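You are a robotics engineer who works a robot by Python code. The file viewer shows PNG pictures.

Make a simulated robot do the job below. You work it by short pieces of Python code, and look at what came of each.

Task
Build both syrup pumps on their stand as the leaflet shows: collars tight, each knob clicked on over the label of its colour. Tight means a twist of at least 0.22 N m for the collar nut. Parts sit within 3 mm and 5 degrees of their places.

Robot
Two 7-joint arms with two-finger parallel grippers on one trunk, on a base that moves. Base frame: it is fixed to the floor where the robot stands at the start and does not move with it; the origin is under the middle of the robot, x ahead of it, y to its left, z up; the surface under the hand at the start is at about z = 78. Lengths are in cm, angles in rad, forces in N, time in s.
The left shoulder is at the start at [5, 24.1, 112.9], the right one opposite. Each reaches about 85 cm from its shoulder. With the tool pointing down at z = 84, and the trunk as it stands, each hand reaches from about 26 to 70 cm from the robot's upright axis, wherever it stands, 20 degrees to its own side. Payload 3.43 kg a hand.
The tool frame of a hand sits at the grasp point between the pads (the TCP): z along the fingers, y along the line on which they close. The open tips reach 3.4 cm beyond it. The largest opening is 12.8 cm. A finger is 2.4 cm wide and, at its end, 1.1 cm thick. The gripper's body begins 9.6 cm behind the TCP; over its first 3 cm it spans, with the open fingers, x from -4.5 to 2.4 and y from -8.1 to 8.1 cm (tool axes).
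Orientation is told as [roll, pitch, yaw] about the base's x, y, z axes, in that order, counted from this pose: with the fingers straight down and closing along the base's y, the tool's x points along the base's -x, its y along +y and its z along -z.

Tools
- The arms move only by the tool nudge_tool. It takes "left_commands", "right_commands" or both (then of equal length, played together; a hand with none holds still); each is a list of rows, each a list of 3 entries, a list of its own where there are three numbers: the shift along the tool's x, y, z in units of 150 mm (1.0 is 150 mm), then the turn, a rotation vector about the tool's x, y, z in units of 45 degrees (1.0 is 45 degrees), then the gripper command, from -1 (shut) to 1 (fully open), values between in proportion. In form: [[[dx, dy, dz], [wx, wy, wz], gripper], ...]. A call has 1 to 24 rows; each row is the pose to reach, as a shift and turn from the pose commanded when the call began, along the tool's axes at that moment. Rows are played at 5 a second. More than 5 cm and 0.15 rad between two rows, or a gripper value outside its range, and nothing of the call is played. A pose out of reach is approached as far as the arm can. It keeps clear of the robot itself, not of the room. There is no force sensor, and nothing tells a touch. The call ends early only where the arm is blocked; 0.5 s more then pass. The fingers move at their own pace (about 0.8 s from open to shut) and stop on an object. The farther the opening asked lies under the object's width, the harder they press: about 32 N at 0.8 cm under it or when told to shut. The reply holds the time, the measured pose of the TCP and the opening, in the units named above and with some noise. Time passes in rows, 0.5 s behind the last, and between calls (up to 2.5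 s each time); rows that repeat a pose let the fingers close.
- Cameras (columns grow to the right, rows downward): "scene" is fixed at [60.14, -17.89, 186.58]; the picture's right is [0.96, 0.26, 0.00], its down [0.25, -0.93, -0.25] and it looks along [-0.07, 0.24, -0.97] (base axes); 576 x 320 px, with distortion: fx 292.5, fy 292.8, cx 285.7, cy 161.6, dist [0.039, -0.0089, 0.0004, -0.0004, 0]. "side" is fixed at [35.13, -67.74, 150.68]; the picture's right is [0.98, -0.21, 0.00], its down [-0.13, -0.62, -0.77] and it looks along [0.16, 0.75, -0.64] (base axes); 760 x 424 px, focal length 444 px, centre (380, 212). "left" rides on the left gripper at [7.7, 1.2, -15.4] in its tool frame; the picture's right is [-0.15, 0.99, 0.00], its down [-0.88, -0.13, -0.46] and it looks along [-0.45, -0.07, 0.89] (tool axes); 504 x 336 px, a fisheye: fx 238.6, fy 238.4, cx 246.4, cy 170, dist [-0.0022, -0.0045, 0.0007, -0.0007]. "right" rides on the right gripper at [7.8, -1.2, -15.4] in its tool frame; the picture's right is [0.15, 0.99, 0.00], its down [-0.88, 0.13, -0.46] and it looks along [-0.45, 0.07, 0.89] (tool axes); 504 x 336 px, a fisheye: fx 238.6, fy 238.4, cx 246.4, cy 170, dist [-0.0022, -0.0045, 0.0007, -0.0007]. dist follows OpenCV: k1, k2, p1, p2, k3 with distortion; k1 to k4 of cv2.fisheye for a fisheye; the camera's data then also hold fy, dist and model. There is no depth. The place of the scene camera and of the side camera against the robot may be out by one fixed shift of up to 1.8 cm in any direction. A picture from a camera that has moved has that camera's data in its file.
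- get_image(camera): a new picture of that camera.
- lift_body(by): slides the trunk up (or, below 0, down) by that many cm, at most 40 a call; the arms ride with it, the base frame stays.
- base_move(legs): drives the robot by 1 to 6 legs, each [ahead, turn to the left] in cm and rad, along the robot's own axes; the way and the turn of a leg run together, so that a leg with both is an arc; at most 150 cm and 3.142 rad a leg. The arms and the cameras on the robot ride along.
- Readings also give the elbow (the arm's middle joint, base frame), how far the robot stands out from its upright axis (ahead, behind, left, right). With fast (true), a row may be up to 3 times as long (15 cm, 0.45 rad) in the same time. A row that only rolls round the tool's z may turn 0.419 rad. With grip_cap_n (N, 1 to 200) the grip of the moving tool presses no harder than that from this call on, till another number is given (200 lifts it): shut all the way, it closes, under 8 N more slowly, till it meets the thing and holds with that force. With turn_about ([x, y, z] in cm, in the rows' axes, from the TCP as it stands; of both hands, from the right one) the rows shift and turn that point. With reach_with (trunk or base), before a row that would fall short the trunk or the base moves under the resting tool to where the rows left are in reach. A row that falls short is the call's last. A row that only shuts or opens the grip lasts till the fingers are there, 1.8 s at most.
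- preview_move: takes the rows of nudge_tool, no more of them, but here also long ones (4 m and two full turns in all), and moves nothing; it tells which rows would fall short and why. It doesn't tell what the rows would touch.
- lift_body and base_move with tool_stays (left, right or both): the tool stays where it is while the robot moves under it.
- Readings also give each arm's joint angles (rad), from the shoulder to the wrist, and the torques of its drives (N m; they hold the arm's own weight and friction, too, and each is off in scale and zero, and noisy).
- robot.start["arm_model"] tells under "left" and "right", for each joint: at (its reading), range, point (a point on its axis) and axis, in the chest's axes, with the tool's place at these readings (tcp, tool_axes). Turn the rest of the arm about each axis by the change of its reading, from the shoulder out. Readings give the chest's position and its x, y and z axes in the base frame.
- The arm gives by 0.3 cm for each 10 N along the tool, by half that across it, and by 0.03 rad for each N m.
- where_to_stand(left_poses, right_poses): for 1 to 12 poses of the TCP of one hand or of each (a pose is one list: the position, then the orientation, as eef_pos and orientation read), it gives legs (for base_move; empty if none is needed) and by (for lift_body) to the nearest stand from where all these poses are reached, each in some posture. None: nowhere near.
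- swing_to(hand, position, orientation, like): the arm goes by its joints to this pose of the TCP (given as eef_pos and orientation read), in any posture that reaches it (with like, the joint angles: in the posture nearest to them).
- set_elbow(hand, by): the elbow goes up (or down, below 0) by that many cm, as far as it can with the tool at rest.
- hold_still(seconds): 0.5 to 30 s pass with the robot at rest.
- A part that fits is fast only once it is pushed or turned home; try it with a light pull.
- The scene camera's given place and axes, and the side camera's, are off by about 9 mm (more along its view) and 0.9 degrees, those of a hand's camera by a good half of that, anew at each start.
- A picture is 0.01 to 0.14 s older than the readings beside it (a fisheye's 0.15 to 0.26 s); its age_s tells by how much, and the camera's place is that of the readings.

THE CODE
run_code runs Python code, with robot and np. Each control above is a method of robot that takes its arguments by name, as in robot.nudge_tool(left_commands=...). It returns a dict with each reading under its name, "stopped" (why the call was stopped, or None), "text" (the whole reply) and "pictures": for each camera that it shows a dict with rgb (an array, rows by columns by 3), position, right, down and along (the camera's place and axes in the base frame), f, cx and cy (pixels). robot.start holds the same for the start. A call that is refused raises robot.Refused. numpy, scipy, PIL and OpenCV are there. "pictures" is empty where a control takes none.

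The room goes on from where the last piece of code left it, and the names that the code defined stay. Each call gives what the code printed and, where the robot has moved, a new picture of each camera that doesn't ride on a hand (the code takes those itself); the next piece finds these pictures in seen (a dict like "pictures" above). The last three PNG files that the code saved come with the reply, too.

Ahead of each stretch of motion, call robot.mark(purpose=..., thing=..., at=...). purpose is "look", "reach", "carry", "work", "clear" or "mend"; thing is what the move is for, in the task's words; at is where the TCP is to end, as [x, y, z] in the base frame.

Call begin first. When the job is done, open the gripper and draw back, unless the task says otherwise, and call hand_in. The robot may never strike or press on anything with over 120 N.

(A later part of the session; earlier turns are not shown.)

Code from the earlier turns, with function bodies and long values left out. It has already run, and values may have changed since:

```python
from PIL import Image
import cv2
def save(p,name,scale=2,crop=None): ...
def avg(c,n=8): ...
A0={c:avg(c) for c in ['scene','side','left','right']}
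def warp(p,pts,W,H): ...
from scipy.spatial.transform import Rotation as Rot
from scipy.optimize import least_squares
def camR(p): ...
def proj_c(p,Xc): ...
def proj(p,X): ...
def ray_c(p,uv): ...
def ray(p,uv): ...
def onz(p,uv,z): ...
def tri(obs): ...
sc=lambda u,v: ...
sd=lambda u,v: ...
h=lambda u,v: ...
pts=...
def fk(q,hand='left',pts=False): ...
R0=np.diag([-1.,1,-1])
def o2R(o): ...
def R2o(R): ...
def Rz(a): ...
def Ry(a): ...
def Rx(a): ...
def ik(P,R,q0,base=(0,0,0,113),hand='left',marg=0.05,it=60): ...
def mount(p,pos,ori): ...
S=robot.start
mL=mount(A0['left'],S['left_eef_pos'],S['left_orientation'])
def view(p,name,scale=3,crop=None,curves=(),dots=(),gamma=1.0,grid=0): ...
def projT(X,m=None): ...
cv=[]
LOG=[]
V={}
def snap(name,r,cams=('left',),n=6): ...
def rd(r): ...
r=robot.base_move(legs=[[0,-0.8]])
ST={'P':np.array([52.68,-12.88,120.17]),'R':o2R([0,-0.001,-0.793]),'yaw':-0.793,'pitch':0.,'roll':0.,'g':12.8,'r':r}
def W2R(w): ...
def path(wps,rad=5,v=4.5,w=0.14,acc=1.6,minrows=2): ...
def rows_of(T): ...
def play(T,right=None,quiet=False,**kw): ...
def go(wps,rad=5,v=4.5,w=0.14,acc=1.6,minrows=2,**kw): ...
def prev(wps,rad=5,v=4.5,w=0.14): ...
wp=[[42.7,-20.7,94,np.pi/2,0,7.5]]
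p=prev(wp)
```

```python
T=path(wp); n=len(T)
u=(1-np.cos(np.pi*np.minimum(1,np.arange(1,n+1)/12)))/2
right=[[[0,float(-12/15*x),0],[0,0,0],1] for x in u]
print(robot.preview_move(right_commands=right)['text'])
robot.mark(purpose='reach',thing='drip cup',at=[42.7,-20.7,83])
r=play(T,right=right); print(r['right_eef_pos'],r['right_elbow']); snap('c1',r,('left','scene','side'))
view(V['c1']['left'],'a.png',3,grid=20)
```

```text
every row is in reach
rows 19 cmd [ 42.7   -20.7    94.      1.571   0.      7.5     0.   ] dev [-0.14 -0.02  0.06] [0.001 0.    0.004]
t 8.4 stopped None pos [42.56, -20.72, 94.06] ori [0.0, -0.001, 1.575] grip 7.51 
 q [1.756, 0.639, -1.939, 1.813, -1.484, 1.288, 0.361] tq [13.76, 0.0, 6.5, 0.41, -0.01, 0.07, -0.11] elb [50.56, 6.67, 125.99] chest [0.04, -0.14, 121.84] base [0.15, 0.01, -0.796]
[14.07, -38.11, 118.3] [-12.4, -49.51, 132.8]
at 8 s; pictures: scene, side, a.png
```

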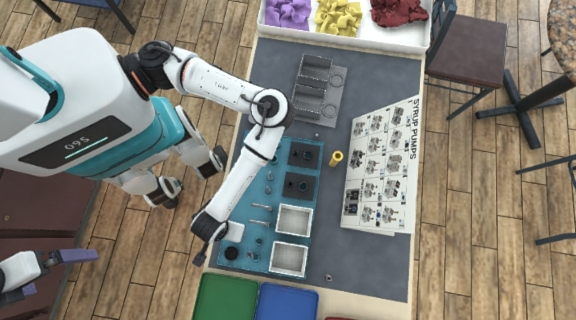

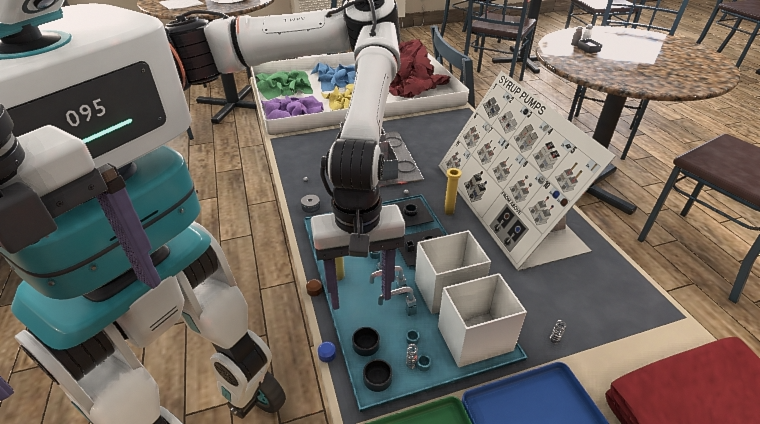

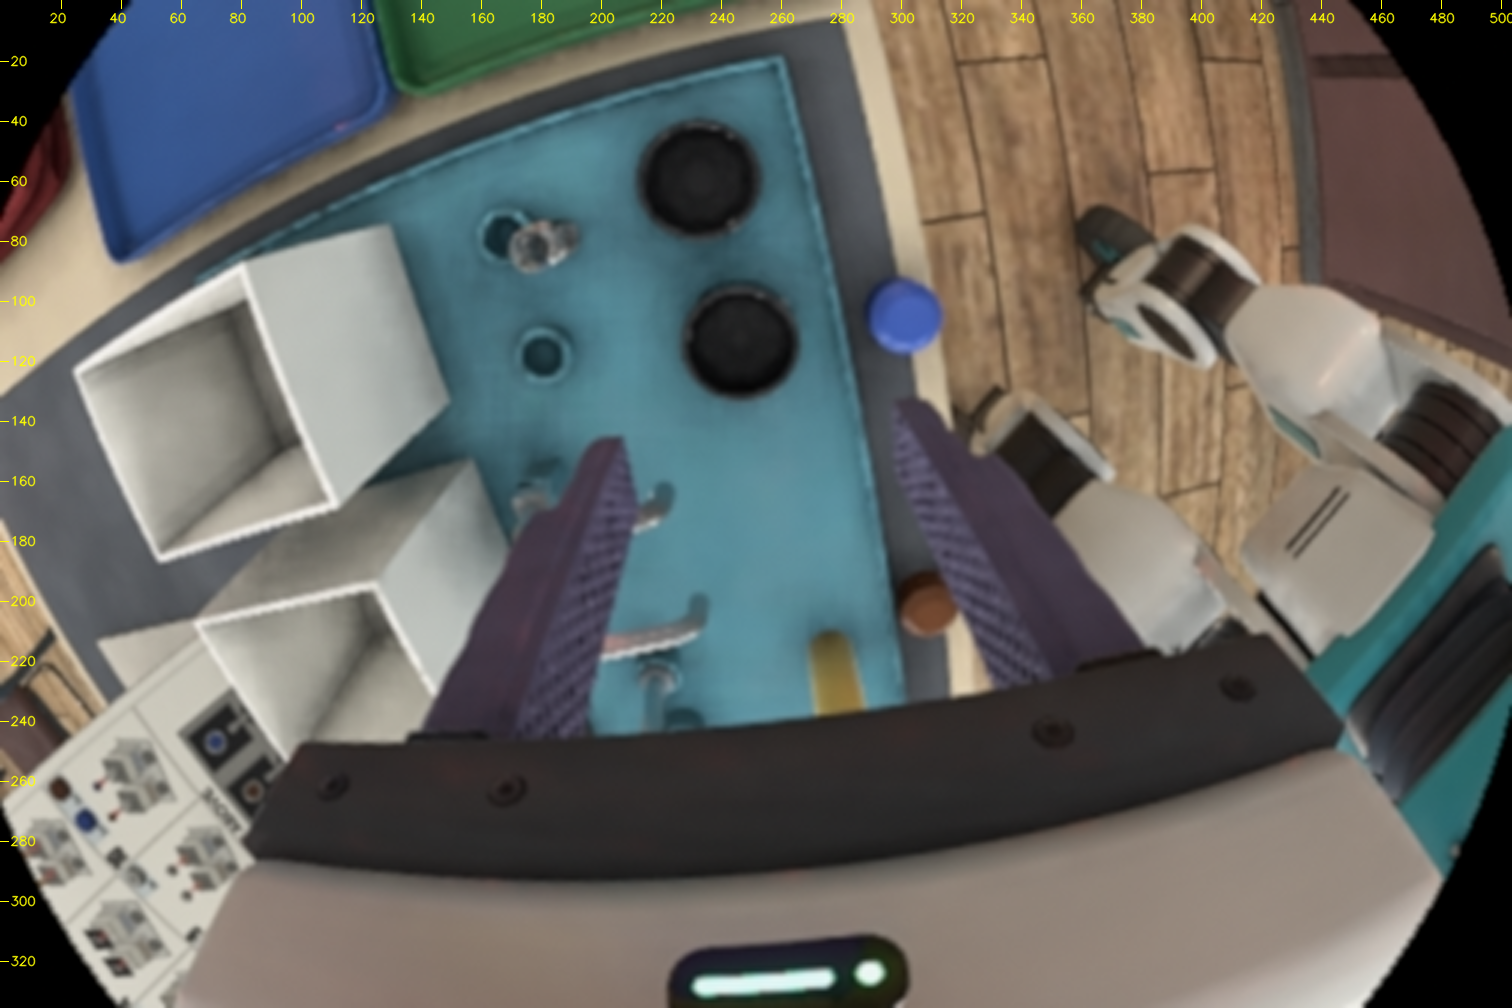

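```python
h3=lambda u,v:((u+.5)/3-.5,(v+.5)/3-.5)
OB=[]  # (point, view, cam, uv)
for k,o in pts.items():
    for c,uv in o.items():
        if k in('springA','springB','plungA','plungB'): continue
        OB.append((k,'s0',c,np.array(uv)))
def add(vn,cam,f,**kw):
    for k,uv in kw.items(): OB.append((k,vn,cam,np.array(f(*uv))))
add('s0','left',h,jarA1=(215,463),jarA2=(155,486),jarA3=(200,573),jarA4=(263,568),leafBL=(694,523),hold1=(439,307),hold2=(370,327),trayNL=(456,136),trayFL=(551,467),cupA=(137,320),cupB=(104,340))
add('s0','scene',sc,hold1=(406,584),hold2=(392,668),trayNL=(253,526),trayFL=(646,583),trayNR=(111,1197),jarB2=(370,1229),jarB4=(565,1109))
add('s0','side',sd,hold1=(275,424),hold2=(306,493),trayFL=(528,379),trayNR=(280,1240),jarB2=(707,916),jarB4=(834,694))
add('s0','right',h,hold2=(741,429),trayNL=(872,274),trayNR=(279,253),trayFL=(806,569))
add('s1','left',h,ballA=(575,391),ballB=(656,128),collarA=(532,147),collarB=(393,194),barrelA_top=(485,528),barrelB_top=(241,260),brown=(273,191),blue=(174,237),leafBL=(683,478),hold1=(465,282),hold2=(403,300),lidAneck=(484,395),trayNL=(478,136),trayFL=(558,425))
add('s2','left',h,brown=(513,65),blue=(426,203),barrelB_top=(564,61),barrelA_top=(974,165),cupA=(486,244),cupB=(453,305),ballA=(909,36),lidAneck=(856,84),lidBneck=(789,183),jarA1=(690,230),jarA2=(630,308),jarA3=(738,389),jarA4=(800,305),jarB1=(607,352),jarB2=(557,437),jarB3=(662,491),jarB4=(718,416),leafBL=(1031,63),trayFL=(921,72),trayNR=(402,315),hold2=(727,37))
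add('c1','left',h3,cupA=(740,341),cupB=(699,178),blue=(906,317),brown=(930,609),jarB2=(243,265),jarB1=(336,506),jarB4=(160,561),jarB3=(75,372),jarA2=(375,586),jarA3=(195,623),trayNR=(781,57))
FT=[([1.2,-6.4,3.4],(178.5,149.5)),([-1.2,-6.4,3.4],(184.5,172)),([1.2,6.4,3.4],(327,130)),([-1.2,6.4,3.4],(327.5,155))]
rv=lambda w:Rot.from_rotvec(w).as_matrix()
def corr(p,c,n=None):
    R=camR(p); q=dict(p); pos=p['position']+R@c[:3]; R=R@rv(c[3:])
    if n is not None: pos=pos+n[:3]; R=rv(n[3:])@R
    q['position']=pos; q['right'],q['down'],q['along']=R.T; return q
names=sorted({o[0] for o in OB}); cams=['left','right','scene','side']; hv=sorted({(o[1],o[2]) for o in OB if o[2] in('left','right')})
X0=np.array([tri([(V[o[1]][o[2]],o[3]) for o in OB if o[0]==k])[0] for k in names])
def unp(x): return x[:24].reshape(4,6),x[24:24+6*len(hv)].reshape(-1,6),x[24+6*len(hv):].reshape(-1,3)
def res(x,det=False):
    C,N,X=unp(x); out=[]; cc={}
    for k,vn,c,uv in OB:
        if (vn,c) not in cc: cc[vn,c]=corr(V[vn][c],C[cams.index(c)],N[hv.index((vn,c))] if (vn,c) in hv else None)
        out.append((proj(cc[vn,c],X[names.index(k)])[0]-uv)/0.5)
    if det: return np.array(out)*.5
    m=(mL[0]+mL[1]@C[0,:3],mL[1]@rv(C[0,3:]))
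    for Xt,uv in FT: out.append((projT(Xt,m)[0]-uv)/1.2)
    out+= [(C/np.array([[.4,.4,.5,.007,.007,.007]]*2+[[.9,.9,1.3,.012,.012,.012]]*2)).ravel(),(N/[.06,.06,.06,.001,.001,.001]).ravel()]
    return np.concatenate(out)
sol=least_squares(res,np.r_[np.zeros(24+6*len(hv)),X0.ravel()],loss='soft_l1',x_scale='jac')
C,N,X=unp(sol.x); print(C); cov=np.linalg.inv(sol.jac.T@sol.jac); print(np.sqrt(np.diag(cov))[:24].reshape(4,6))
e=res(sol.x,True); print('rms',np.sqrt((e**2).mean()))
for o,ee in zip(OB,e):
    if np.abs(ee).max()>1.0: print(o[:3],ee)
PT={k:X[i] for i,k in enumerate(names)}
for k in names: print(k,PT[k].round(2))
CAL={c:C[i] for i,c in enumerate(cams)}
m=(mL[0]+mL[1]@C[0,:3],mL[1]@rv(C[0,3:])); print(m[0]); print([ (projT(Xt,m)[0]-uv).round(1) for Xt,uv in FT])
```

```text
[[-0.608  0.054 -0.006  0.004  0.005 -0.008]
 [-0.302 -0.539  0.442  0.001  0.002  0.001]
 [-0.361  0.494  0.369 -0.008  0.007  0.009]
 [-0.39   0.765  0.552 -0.01   0.01  -0.005]]
[[0.098 0.089 0.192 0.003 0.002 0.002]
 [0.206 0.245 0.225 0.005 0.004 0.003]
 [0.52  0.533 0.332 0.005 0.005 0.003]
 [0.356 0.352 0.312 0.004 0.004 0.003]]
rms 0.5299655141552951
('cupA', 's0', 'right') [0.246 1.052]
('cupB', 's0', 'side') [-0.282  1.343]
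('jarA1', 's0', 'right') [-2.617 -1.638]
('jarA2', 's0', 'left') [-0.53  -1.503]
('jarA3', 's0', 'left') [ 2.321 -0.03 ]
('jarA1', 's2', 'left') [ 0.653 -1.225]
('jarA2', 's2', 'left') [0.095 5.598]
ballA [62.28 21.32 78.55]
ballB [36.96 32.75 78.8 ]
barrelA_top [70.63 11.76 90.09]
barrelB_top [40.53 -4.09 90.77]
blue [ 35.78 -21.66  79.46]
brown [35.13 -6.2  79.45]
collarA [37.16 21.33 79.99]
collarB [38.8   7.58 80.67]
cupA [ 42.96 -21.61  80.37]
cupB [ 43.63 -28.54  80.38]
hold1 [48.21 13.4  82.5 ]
hold2 [48.85  6.95 82.4 ]
jarA1 [55.87 -8.6  89.74]
jarA2 [ 56.72 -17.56  90.02]
jarA3 [ 67.44 -16.69  90.17]
jarA4 [66.57 -7.95 90.41]
jarB1 [ 56.9  -20.84  90.11]
jarB2 [ 57.89 -29.59  89.93]
jarB3 [ 68.82 -28.5   89.92]
jarB4 [ 67.79 -19.71  90.01]
leafBL [74.59 31.61 78.23]
leafBR [ 78.54 -10.51  78.9 ]
leafTL [ 88.38  31.54 105.39]
leafTR [ 92.93  -9.04 105.01]
lidAneck [60.72 12.14 80.58]
lidBneck [61.96  0.22 80.59]
ringA [65.08 32.19 79.23]
ringB [64.64 45.77 79.12]
st1 [49.85 27.33 85.01]
st2 [61.22 27.67 84.71]
st3 [49.43 50.79 84.38]
trayFL [65.59 18.94 79.01]
trayNL [35.07 16.26 78.27]
trayNR [ 39.66 -33.43  78.53]
[  7.773   0.568 -15.516]
[array([-0.1, -0.9]), array([0.3, 0.7]), array([-1.9,  0.1]), array([-2.2,  0.6])]
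at 8 s; pictures: none, as the robot has not moved
```

```python
lib=r'''
import numpy as np, cv2
from scipy.ndimage import map_coordinates
from scipy.optimize import least_squares
from scipy.spatial.transform import Rotation as Rot
CH={'g':[.33,.34,.33],'y':[.5,.5,-1],'teal':[-1,.5,.5],'b':[-.5,-.5,1],'r':[1,-.5,-.5],'R':[1,0,0],'G':[0,1,0],'B':[0,0,1]}
def ev(e): return eval(e,{'np':np},PAR) if isinstance(e,str) else e
def circ(r,z,c=(0,0),side=None,n=40,ang=(0,360),**o): return dict(t='c',r=r,z=z,c=c,side=side,n=n,ang=ang,**o)
def seg(a,b,out,n=12,rng=(.08,.92),**o): return dict(t='s',a=a,b=b,out=out,n=n,rng=rng,**o)
def sil(r,z0,z1,c=(0,0),n=8,sides=(1,-1),**o): return dict(t='l',r=r,z0=z0,z1=z1,c=c,n=n,sides=sides,**o)
def setobj(name,x,y,z,yaw=0.,rx=0.,ry=0.):
    for k,v in zip(('x','y','z','yaw','rx','ry'),(x,y,z,yaw,rx,ry)): PAR[name+'_'+k]=float(v)
def opose(name):
    g=lambda k:PAR[name+'_'+k]
    return np.array([g('x'),g('y'),g('z')]), rodr([g('rx'),g('ry'),0])@rodr([0,0,g('yaw')])
def rodr(w): return cv2.Rodrigues(np.array(w,float))[0]
def vnoise(vn): return np.array([PAR.get('%s_n%d'%(vn,i),0.) for i in range(6)])
def toolpose(vn):
    r=V[vn]['r']; n=vnoise(vn)
    if 'TP' not in V[vn]: V[vn]['TP']=(np.array(r['left_eef_pos'],float),o2R(r['left_orientation']))
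    P,R=V[vn]['TP']; return P+n[:3],rodr(n[3:])@R
def getmount():
    c=np.array([PAR['left_c%d'%i] for i in range(6)]); return M0[0]+M0[1]@c[:3],M0[1]@rodr(c[3:])
def cam(vn,c='left'):
    p=V[vn][c]
    if c=='left':
        P,R=toolpose(vn); m=getmount(); return p,P+R@m[0],R@m[1]
    k=np.array([PAR['%s_c%d'%(c,i)] for i in range(6)])
    if 'R0' not in p: p['R0']=camR(p)
    return p,p['position']+p['R0']@k[:3],p['R0']@rodr(k[3:])
def cd(vn,c='left'):
    p,P,R=cam(vn,c); q=dict(p); q['position']=P; q['right'],q['down'],q['along']=R.T; return q
def wpose(name,vn):
    P,R=opose(name)
    if name.startswith('h'):   # held: frame = TCP, axes as the base's at yaw 0
        Pt,Rt=toolpose(vn); Rh=Rt@R0; return Pt+Rh@P,Rh@R
    return P,R
def fpts(f,u):
    if f['t']=='s':
        a=np.array(ev(f['a']),float); b=np.array(ev(f['b']),float); return a+(b-a)*u[:,:1]
    c=ev(f['c']); r=ev(f['r'])
    z=ev(f['z'])+0*u[:,0] if f['t']=='c' else ev(f['z0'])+(ev(f['z1'])-ev(f['z0']))*u[:,1]
    return np.stack([c[0]+r*np.cos(u[:,0]),c[1]+r*np.sin(u[:,0]),z],1)
def fsamp(f,cl):
    if f['t']=='s':
        u=np.linspace(*f['rng'],f['n'])[:,None]; a=np.array(ev(f['a']),float); b=np.array(ev(f['b']),float)
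        return u,np.tile((b-a)/np.linalg.norm(b-a),(len(u),1)),np.tile(np.array(f['out'],float),(len(u),1))
    c=np.array(ev(f['c']),float); r=ev(f['r']); d=cl[:2]-c; az=np.arctan2(d[1],d[0]); D=np.linalg.norm(d)
    if f['t']=='c':
        a=np.radians(np.linspace(*f['ang'],f['n'],endpoint=(f['ang'][1]-f['ang'][0])<359))
        if f.get('rel'): a=a+az
        near=D*np.cos(a-az)-r>0
        if f['side']=='near': a=a[near]
        if f['side']=='far': a=a[~near]
        return a[:,None],np.stack([-np.sin(a),np.cos(a),0*a],1),np.stack([np.cos(a),np.sin(a),0*a],1)
    if D<=r*1.05: return np.zeros((0,2)),np.zeros((0,3)),np.zeros((0,3))
    da=np.arccos(r/D); u=np.array([[az+s*da,t] for s in f['sides'] for t in np.linspace(.1,.9,f['n'])])
    return u,np.tile([0,0,1.],(len(u),1)),np.stack([np.cos(u[:,0]),np.sin(u[:,0]),0*u[:,0]],1)
def occl(vn,c,Xw):
    """points hidden by the left hand's fingers or body"""
    p,Pc,Rc=cam(vn,c); Pt,Rt=toolpose(vn); w=V[vn]['r']['left_grip_width']/2
    o=Rt.T@(Pc-Pt); X=(Xw-Pt)@Rt; d=X-o; hid=np.zeros(len(X),bool); m=.16
    bx=[([-4.6,-8.3,-16],[2.6,8.3,-9.3])]
    for s in(1,-1):
        for (z0,z1,t,hx) in((-1,3.4,1.15,1.2),(-9.6,-.6,2.2,1.3)):
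            y=sorted([s*(w-m),s*(w+t+m)]); bx.append(([-hx-m,y[0],z0],[hx+m,y[1],z1+m]))
    for lo,hi in bx:
        with np.errstate(all='ignore'): t0=(np.array(lo)-o)/d; t1=(np.array(hi)-o)/d
        tn=np.minimum(t0,t1).max(1); tf=np.maximum(t0,t1).min(1); hid|=(tn<tf)&(tn<1.0)&(tf>0)
    return hid
def meas(name,vn,c,f,w=None):
    p,Pc,Rc=cam(vn,c); P,R=wpose(name,vn); u,T,O=fsamp(f,R.T@(Pc-P))
    if len(u)==0: return None
    Xw=fpts(f,u)@R.T+P; pj=lambda X:proj_c(p,(X-Pc)@Rc)
    uv=pj(Xw); t=pj(Xw+.01*T@R.T)-uv; t/=np.linalg.norm(t,axis=1,keepdims=True)+1e-12; n=np.stack([t[:,1],-t[:,0]],1)
    n*=np.sign(((pj(Xw+.01*O@R.T)-uv)*n).sum(1)+1e-12)[:,None]
    w=f.get('wfix',w or f.get('w',2.5)); s=np.arange(-w-1,w+1.01,.25); im=np.asarray(p['rgb'],float); H,W=im.shape[:2]
    ch=f.get('ch','g'); key='_ch'+str(ch)
    if key not in p: p[key]=im@np.array(CH[ch] if isinstance(ch,str) else ch,float)
    G=p[key]; pr=0
    for k in(-.8,0,.8):
        q=uv[:,None]+s[None,:,None]*n[:,None]+k*t[:,None]; pr=pr+map_coordinates(G,[q[...,1],q[...,0]],order=3,mode='nearest')/3
    pol=f.get('pol',0)
    if f.get('ridge'): g=(2*pr[:,4:-4]-pr[:,:-8]-pr[:,8:])*pol; ss=s[4:-4]
    else:
        g=(pr[:,6:-2]-pr[:,2:-6]); ss=s[4:-4]; g=np.abs(g) if pol==0 else g*pol
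    i=g.argmax(1); ok=(i>0)&(i<g.shape[1]-1); i=np.clip(i,1,g.shape[1]-2); a=np.arange(len(i))
    g0,g1,g2=g[a,i-1],g[a,i],g[a,i+1]; off=ss[i]+.25*.5*(g0-g2)/np.minimum(g0-2*g1+g2,-1e-9)
    ok&=(g1>f.get('thr',4))&(uv[:,0]>3)&(uv[:,0]<W-4)&(uv[:,1]>3)&(uv[:,1]<H-4)&(((Xw-Pc)@Rc)[:,2]>1)
    if c=='left': ok&=np.hypot(uv[:,0]-p['cx'],uv[:,1]-p['cy'])<245
    if not f.get('noocc'): ok&=~occl(vn,c,Xw)
    if 'keep' in f: ok&=f['keep'](uv)
    if not ok.any(): return None
    return dict(name=name,vn=vn,c=c,f=f,u=u[ok],uv=(uv+off[:,None]*n)[ok],n=n[ok],sig=f.get('sig',.35))
def bres(B):
    out=[]; cc={}; pp={}
    for b in B:
        k=(b['vn'],b['c'])
        if k not in cc: cc[k]=cam(*k)
        p,Pc,Rc=cc[k]; k2=(b['name'],b['vn'] if b['name'][0]=='h' else 0)
        if k2 not in pp: pp[k2]=wpose(b['name'],b['vn'])
        P,R=pp[k2]; e=proj_c(p,(fpts(b['f'],b['u'])@R.T+P-Pc)@Rc)-b['uv']
        out.append((e*b['n']).sum(1)/b['sig'])
    return out
def solve(B,free,prior={},extra=None,quiet=False):
    free=list(free); x0=np.array([PAR.setdefault(k,0.) for k in free]); pk=[k for k in free if k in prior]
    pm=np.array([prior[k][0] for k in pk]); ps=np.array([prior[k][1] for k in pk]); pi=[free.index(k) for k in pk]
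    def F(x):
        PAR.update(zip(free,map(float,x))); e=np.concatenate(bres(B)) if B else np.zeros(0)
        e=np.sign(e)*np.sqrt(2.25*np.log1p(e*e/2.25))
        return np.r_[e,(x[pi]-pm)/ps,extra() if extra else [],(x-x0)/50]
    s=least_squares(lambda d:F(x0+d),np.zeros(len(x0)),x_scale='jac',max_nfev=25,method='lm'); F(x0+s.x)
    return dict(zip(free,np.sqrt(np.diag(np.linalg.pinv(s.jac.T@s.jac)))))
def fit(terms,free,prior={},ws=(4,2.5,1.5),extra=None,show=True):
    for w in ws:
        B=[b for name,vn,c,fs in terms for f in fs for b in [meas(name,vn,c,f,w)] if b]
        sd=solve(B,free,prior,extra)
    e=np.concatenate([r*b['sig'] for r,b in zip(bres(B),B)])
    if show: print('n',len(e),'mad %.2f'%(np.median(np.abs(e))*1.48),' '.join('%s=%.3f(%.3f)'%(k,PAR[k],sd[k]) for k in free if '_n' not in k[-3:]))
    return B
def curves(name,vn,c,fs):
    p,Pc,Rc=cam(vn,c); P,R=wpose(name,vn); out=[]
    for f in fs:
        g=dict(f); 
        if f['t']=='c': g.update(side=None,n=60,ang=(f['ang'][0],f['ang'][1]-(1.01 if f['ang'][1]-f['ang'][0]>359 else 0)))
        if f['t']=='s': g.update(rng=(0,1))
        u,_,_=fsamp(g,R.T@(Pc-P))
        if len(u)==0: continue
        uv=proj_c(p,(fpts(f,u)@R.T+P-Pc)@Rc)
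        out+= list(np.split(uv,len(f['sides']))) if f['t']=='l' else [uv]
    return out
def panel(vn,c,items,B=(),size=600,pad=10,gamma=1.,lines=True,crop=None):
    cv=[k for name,fs in items for k in curves(name,vn,c,fs)]; a=np.concatenate(cv)
    if crop is None:
        lo=a.min(0)-pad; hi=a.max(0)+pad; ctr=(lo+hi)/2; hs=(hi-lo).max()/2
        crop=np.r_[ctr-hs,ctr+hs].round().astype(int)
    sc=size/max(crop[2]-crop[0],crop[3]-crop[1])
    d=[b['uv'] for b in B if b['vn']==vn and b['c']==c]
    im=view(V[vn][c],None,sc,crop,cv if lines else (),[np.concatenate(d)] if d else (),gamma,grid=10 if sc>6 else 20)
    o=np.zeros((size,size,3),np.uint8); im=im[:size,:size]; o[:im.shape[0],:im.shape[1]]=im; return o
def sheet(name,ims,cols=3):
    ims=list(ims); cols=min(cols,len(ims))
    while len(ims)%cols: ims.append(ims[0]*0)
    Image.fromarray(np.vstack([np.hstack(ims[i:i+cols]) for i in range(0,len(ims),cols)])).save(name)
'''
PAR={}
exec(lib)
# nominal mount averaged over the readings
ms=[mount(V[k]['left'],V[k]['r']['left_eef_pos'],V[k]['r']['left_orientation']) for k in V]
print([m[0] for m in ms])
M0=(np.mean([m[0] for m in ms],0),Rot.from_matrix([m[1] for m in ms]).mean().as_matrix())
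for c in cams:
    for i in range(6): PAR['%s_c%d'%(c,i)]=float(CAL[c][i])
PAR.update(cup_r=2.4,cup_h=2.4,jar_a=5.5,jar_b=4.5,jar_h=11.6,jar_t=.3)
setobj('cupA',42.96,-21.61,78.3); setobj('cupB',43.63,-28.54,78.3)
cupF=[circ('cup_r','cup_h',side='far',ch='teal',pol=1),circ('cup_r',0,side='near',ch='teal',pol=1),sil('cup_r',0,'cup_h',n=3,ch='teal',pol=1)]
cupG=[dict(f,ch='G') for f in cupF]
terms=[(o,vn,c,cupG) for o in('cupA','cupB') for vn,c in(('c1','left'),('s2','left'),('s0','side'),('s0','right'),('s0','scene'))]
B=fit(terms,['cupA_x','cupA_y','cupA_z','cupB_x','cupB_y','cupB_z','cup_r','cup_h'])
sheet('a.png',[panel(vn,c,[('cupA',cupF),('cupB',cupF)],B,gamma=.6) for vn,c in(('c1','left'),('s2','left'),('s0','side'),('s0','right'))],2)
```

```text
[array([  7.729,   1.175, -15.484]), array([  7.789,   1.165, -15.474]), array([  7.707,   1.008, -15.449]), array([  7.8  ,   1.133, -15.398])]
n 427 mad 0.50 cupA_x=42.959(0.009) cupA_y=-21.626(0.010) cupA_z=78.453(0.035) cupB_x=43.597(0.009) cupB_y=-28.642(0.009) cupB_z=78.396(0.032) cup_r=2.369(0.007) cup_h=2.027(0.050)
at 8 s; pictures: a.png
```

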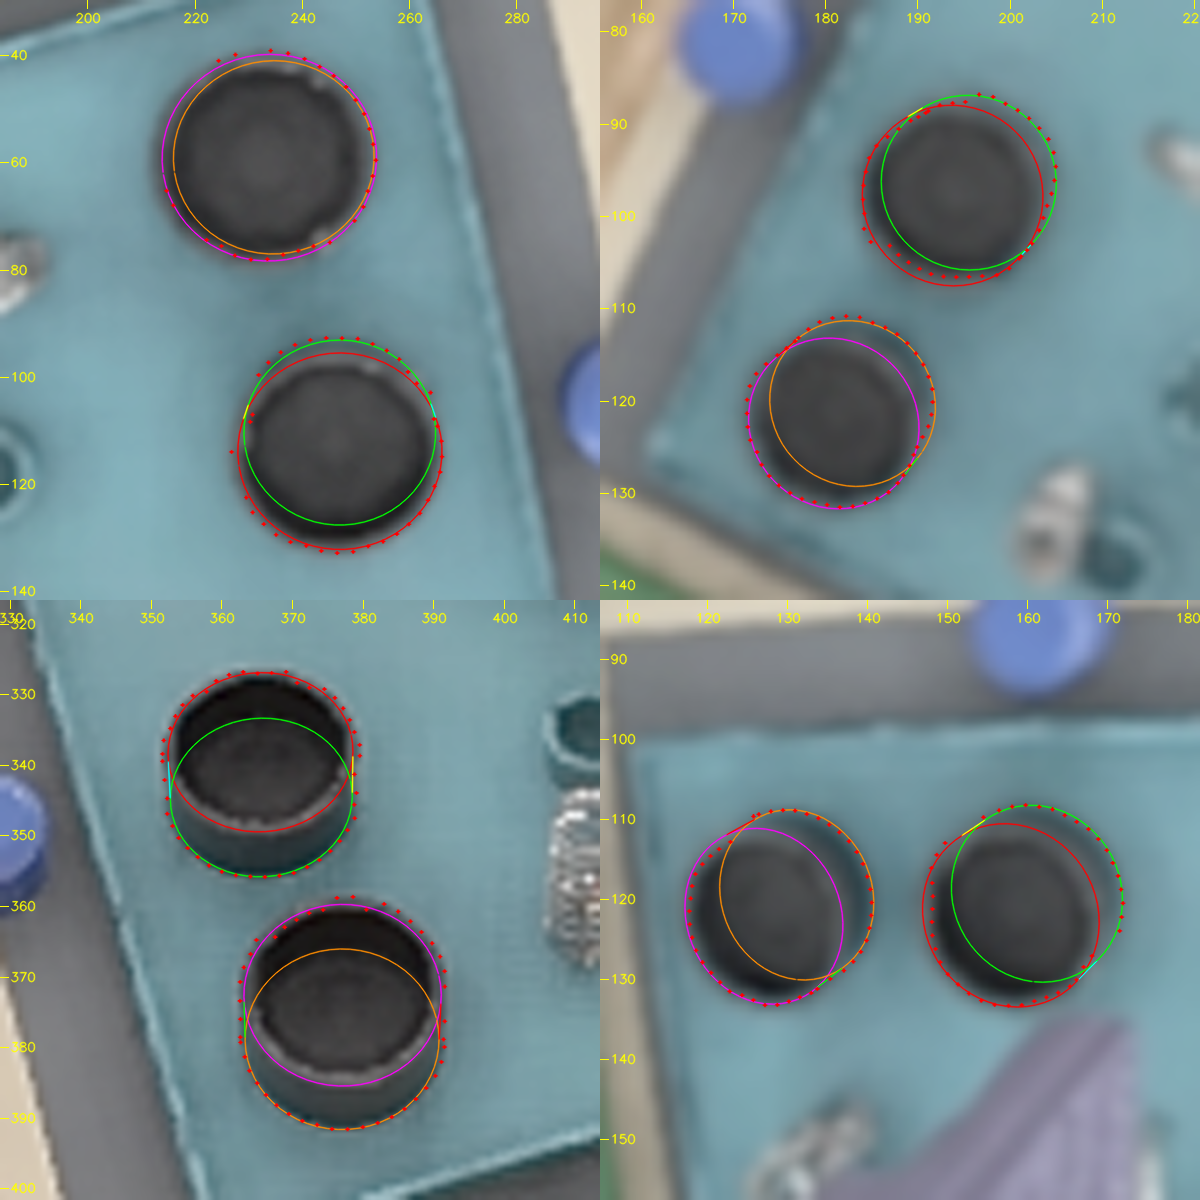

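```python
for k in V:
    r=V[k]['r']; p=V[k]['left']; Rt=camR(p)@M0[1].T; Pt=p['position']-Rt@M0[0]
    P,R=fk(r['left_joint angles']); Rc=np.array(r['chest axes']).T
    print(k,'read',r['left_eef_pos'],r['left_orientation'],'| cam',Pt.round(2),R2o(Rt).round(4),'| fk',(Rc@P+r['chest position']).round(2),R2o(Rc@R).round(4))
    print('   ',p['position'],repr(p['along'].tolist()))
for k in ('s0','s1','s2'):
    r=V[k]['r']; m=mount(V[k]['right'],r['right_eef_pos'],r['right_orientation']); print(m[0],m[1][:,2])
```

```text
s0 read [46.16, 28.36, 111.19] [0.001, -0.002, 0.0] | cam [ 46.16  28.4  111.21] [-0.001 -0.     0.001] | fk [ 46.13  28.41 111.35] [-0.  0. -0.]
    [ 38.4   29.52 126.66] [0.4504, -0.0678, -0.8903]
s1 read [46.1, 28.4, 120.13] [0.001, -0.002, 0.0] | cam [ 46.03  28.46 120.13] [0.001 0.    0.001] | fk [ 46.16  28.28 120.14] [ 0.  0. -0.]
    [ 38.28  29.55 135.59] [0.4499, -0.0662, -0.8907]
s2 read [52.68, -12.88, 120.17] [-0.001, -0.001, -0.793] | cam [ 52.64 -13.   120.17] [-0.001 -0.002 -0.794] | fk [ 52.64 -13.02 120.26] [-0.002 -0.    -0.793]
    [ 47.99  -6.66 135.61] [0.2682, -0.37, -0.8895]
c1 read [42.56, -20.72, 94.06] [0.0, -0.001, 1.575] | cam [ 42.54 -20.72  94.03] [ 0.001 -0.004  1.574] | fk [ 42.65 -20.91  94.1 ] [-0.    -0.     1.575]
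    [ 41.46 -28.54 109.45] [0.0656, 0.454, -0.8886]
[  7.82   -1.105 -15.499] [-0.451  0.069  0.89 ]
[  7.95   -1.165 -15.299] [-0.451  0.066  0.89 ]
[  7.917  -1.169 -15.414] [-0.451  0.065  0.89 ]
at 8 s; pictures: none, as the robot has not moved
```

```python
def settp(vn):
    r=V[vn]['r']; p=V[vn]['left']; Rt=camR(p)@M0[1].T
    P,R=fk(r['left_joint angles']); Rc=np.array(r['chest axes']).T
    Rm=Rot.from_matrix([o2R(r['left_orientation']),Rt,Rc@R]).mean().as_matrix()
    Pt=p['position']-Rt@M0[0]
    V[vn]['TP']=((np.array(r['left_eef_pos'])+Pt)/2,Rm)
for k in V: settp(k)
def look(name,cams=('left',),n=6,sy=0.5):
    snap(name,ST['r'],cams,n); settp(name); V[name]['cmd']=(ST['P'].copy(),ST['R'].copy())
    P,R=V[name]['TP']; print(name,'pose',P.round(2),R2o(R).round(4),'dev',(P-ST['P']).round(2),Rot.from_matrix(R@ST['R'].T).as_rotvec().round(4))
    if sy: sync(name,sy)
def sync(vn,a):
    P,R=V[vn]['TP']; ST['P']=ST['P']+a*(P-ST['P'])
    ST['R']=rodr(a*Rot.from_matrix(R@ST['R'].T).as_rotvec())@ST['R']
sync('c1',.8)
def grip(w,**kw):
    r=robot.nudge_tool(left_commands=[[[0,0,0],[0,0,0],float(np.clip(w/6.4-1,-1,1))]],**kw); ST['g']=w; ST['r']=r; rd(r); return r
T=path([[42.96,-21.63,88,np.pi/2,0,6.8],[42.96,-21.63,82.7]],rad=4,v=3.5)
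T=np.vstack([T,T[-1]]); T[-1,5]=3.5
r=play(T); look('c2',('left','side'),sy=0.3)
sheet('a.png',[panel('c2','left',[('cupA',cupF)],size=700,pad=45,gamma=.6),panel('c2','side',[('cupA',cupF)],size=700,pad=25,gamma=.6)])
```

```text
rows 7 cmd [ 42.96  -21.63   82.7     1.571   0.      3.5     0.   ] dev [-0.05 -0.22  0.22] [-0.002 -0.001 -0.006]
t 10.5 stopped None pos [42.91, -21.85, 82.92] ori [-0.001, 0.002, 1.565] grip 4.74 
 q [1.548, 0.546, -2.033, 1.656, -1.637, 1.098, 0.347] tq [14.32, -0.05, 5.9, 1.4, 0.01, 0.02, -0.07] elb [50.12, 4.16, 120.34] chest [-0.09, -0.03, 121.69] base [0.15, 0.01, -0.796]
c2 pose [ 42.91 -21.79  82.91] [0.    0.001 1.564] dev [-0.05 -0.16  0.21] [-0.001  0.    -0.006]
at 11 s; pictures: scene, side, a.png
```

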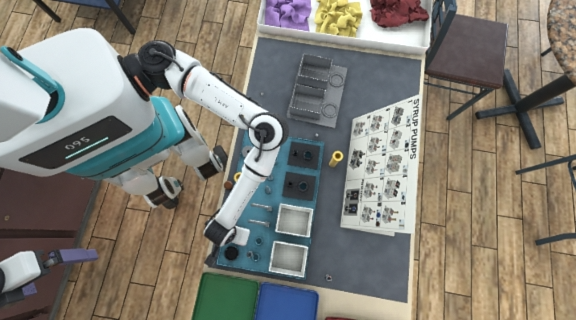

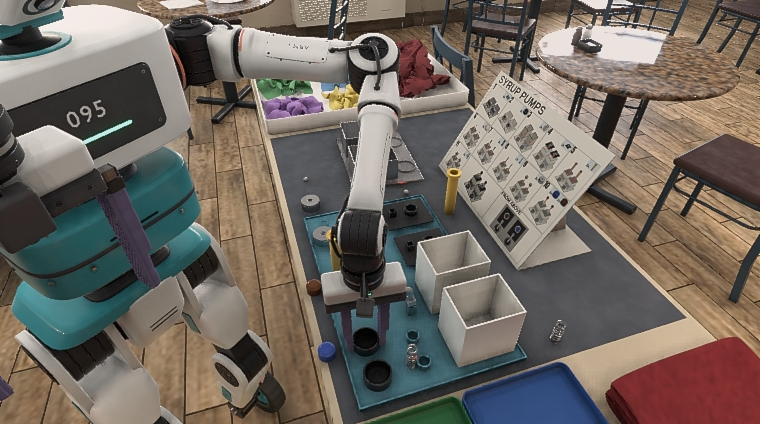

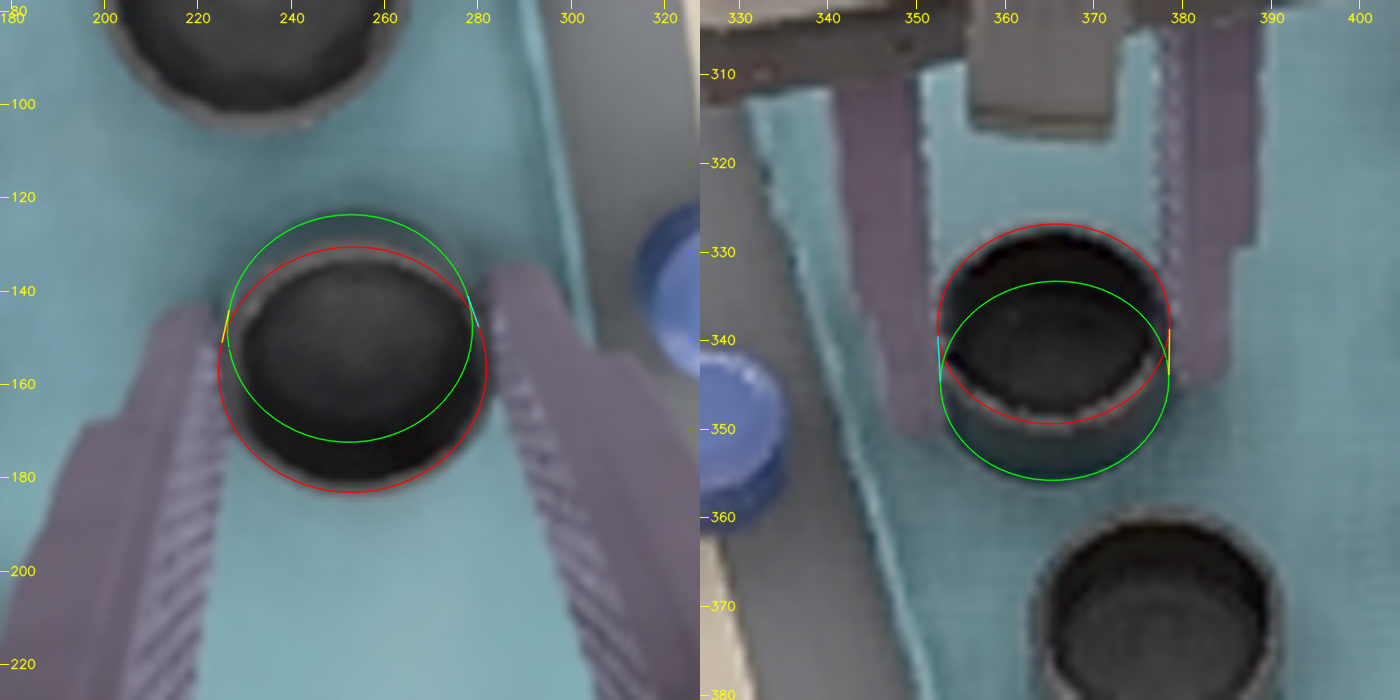

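```python
wp=[[43.2,-21,97.5,np.pi/2],[56,20,97.5,2.7],[64.8,45.8,91,np.pi]]
p=prev(wp,rad=[8,12])
if p['every row is in reach']:
    robot.mark(purpose='carry',thing='drip cup',at=[64.6,45.8,83.3])
    r=go(wp,rad=[8,12],v=4.8); look('c3',('left','side','scene'),sy=.3)
    view(V['c3']['left'],'a.png',3,grid=20)
```

```text
21 rows: every row is in reach
at 11 s; pictures: scene, side
```

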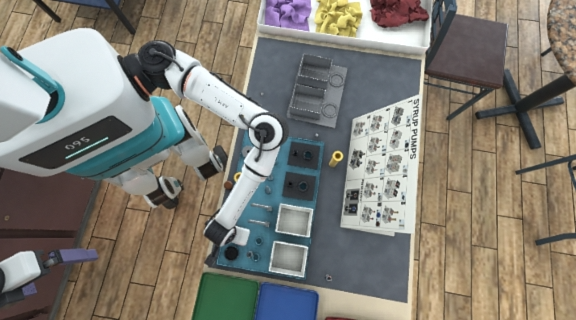

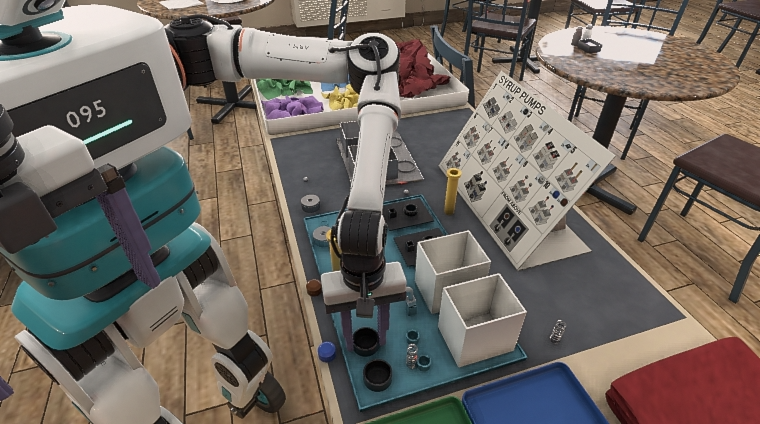

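```python
def ok(wps,rad=5,v=4.5,w=.14):
    return 'every row is in reach' in prev(wps,rad,v,w)['text']
robot.mark(purpose='carry',thing='drip cup',at=[64.6,45.8,83.3])
r=go(wp,rad=[8,12],v=4.8); look('c3',('left','side','scene'),sy=.3)
view(V['c3']['left'],'a.png',3,grid=20)
```

```text
rows 20 cmd [64.8   45.8   91.     3.142  0.     3.5    0.   ] dev [0.19 0.07 0.18] [ 0.002 -0.001 -0.004]
t 15.0 stopped None pos [64.99, 45.87, 91.18] ori [-0.002, 0.001, 3.138] grip 4.74 
 q [2.007, 1.963, -1.948, 1.012, -1.726, 1.508, -0.124] tq [-0.86, -6.86, 6.04, 1.99, -0.1, -0.14, -0.07] elb [35.3, 40.36, 117.09] chest [-0.05, -0.06, 121.86] base [0.15, 0.01, -0.796]
c3 pose [64.94 45.83 91.11] [-0.001  0.001  3.139] dev [0.14 0.03 0.11] [ 0.001 -0.001 -0.003]
at 15 s; pictures: scene, side, a.png
```

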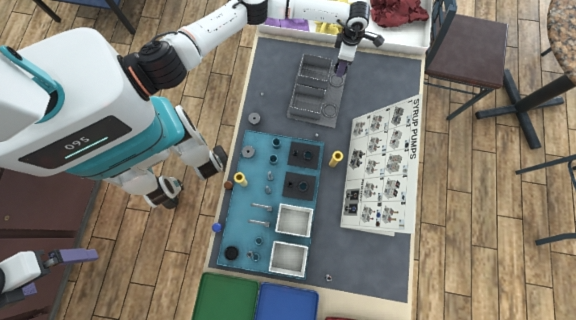

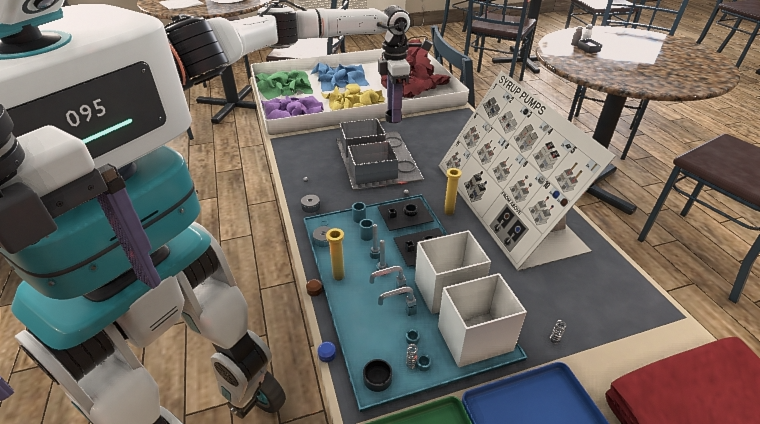

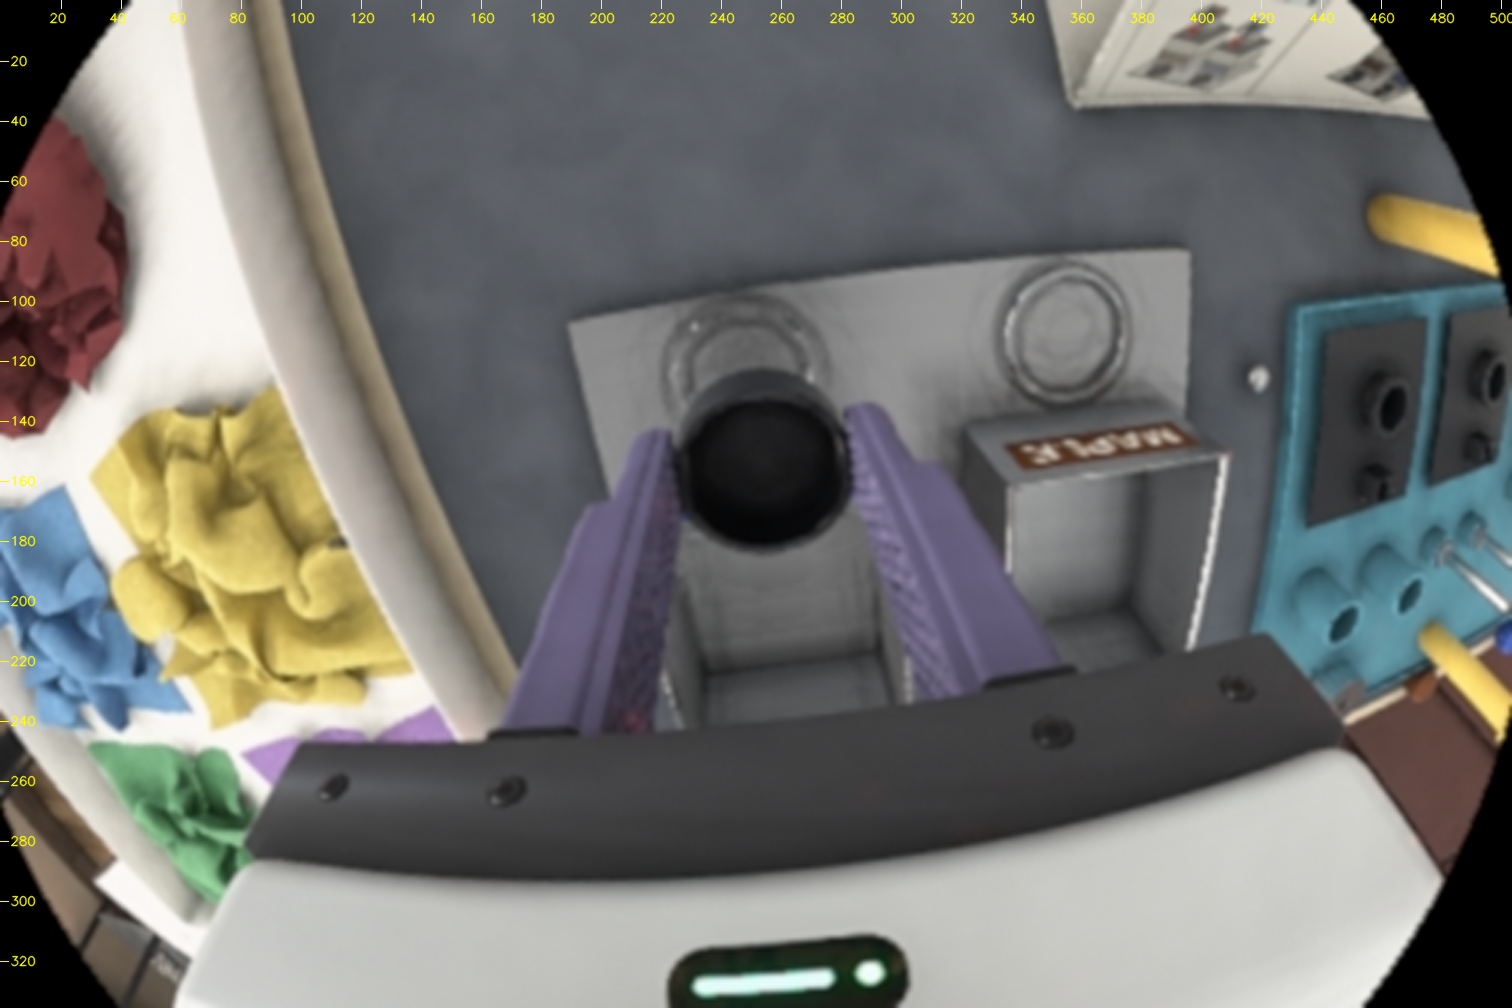

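```python
PAR.update(st_sp=6.8,st_a=5.75,st_b=4.8,st_h=6.7,st_x0=-6.7,st_x1=13.2,st_y=12.8,st_t=.6,st_rx=9.4,st_r=2.9,st_rh=1.0)
setobj('stand',55.35,38.9,78.1,.025)
def rect(a,b,z,c=('0','0'),n=10,**o):
    P=lambda sx,sy:'(%s+(%d)*(%s),%s+(%d)*(%s),%s)'%(c[0],sx,a,c[1],sy,b,z)
    return [seg(P(1,-1),P(1,1),(1,0,0),n,**o),seg(P(-1,-1),P(-1,1),(-1,0,0),n,**o),seg(P(-1,1),P(1,1),(0,1,0),n,**o),seg(P(-1,-1),P(1,-1),(0,-1,0),n,**o)]
rimF=rect('st_a','st_b','st_h',('0','-st_sp'),ridge=1,pol=1,thr=6)+rect('st_a','st_b','st_h',('0','st_sp'),ridge=1,pol=1,thr=6)
plateF=rect('(st_x1-st_x0)/2','st_y','st_t',('(st_x1+st_x0)/2','0'),n=16,pol=-1)
ringF=[circ('st_r','st_rh',c='(st_rx,%s*st_sp)'%s,ridge=1,pol=1,thr=2) for s in(-1,1)]
stF=rimF+plateF+ringF
sheet('a.png',[panel(vn,c,[('stand',stF)],size=750,pad=5,gamma=.8) for vn,c in(('c3','left'),('s0','left'),('s0','side'),('s0','scene'))],2)
view(V['c3']['left'],'b.png',6,(180,70,420,200),gamma=1.2,grid=10)
view(V['s0']['side'],'c.png',12,(330,112,430,196),gamma=.8,grid=10)
```

```text
at 15 s; pictures: a.png, b.png, c.png
```

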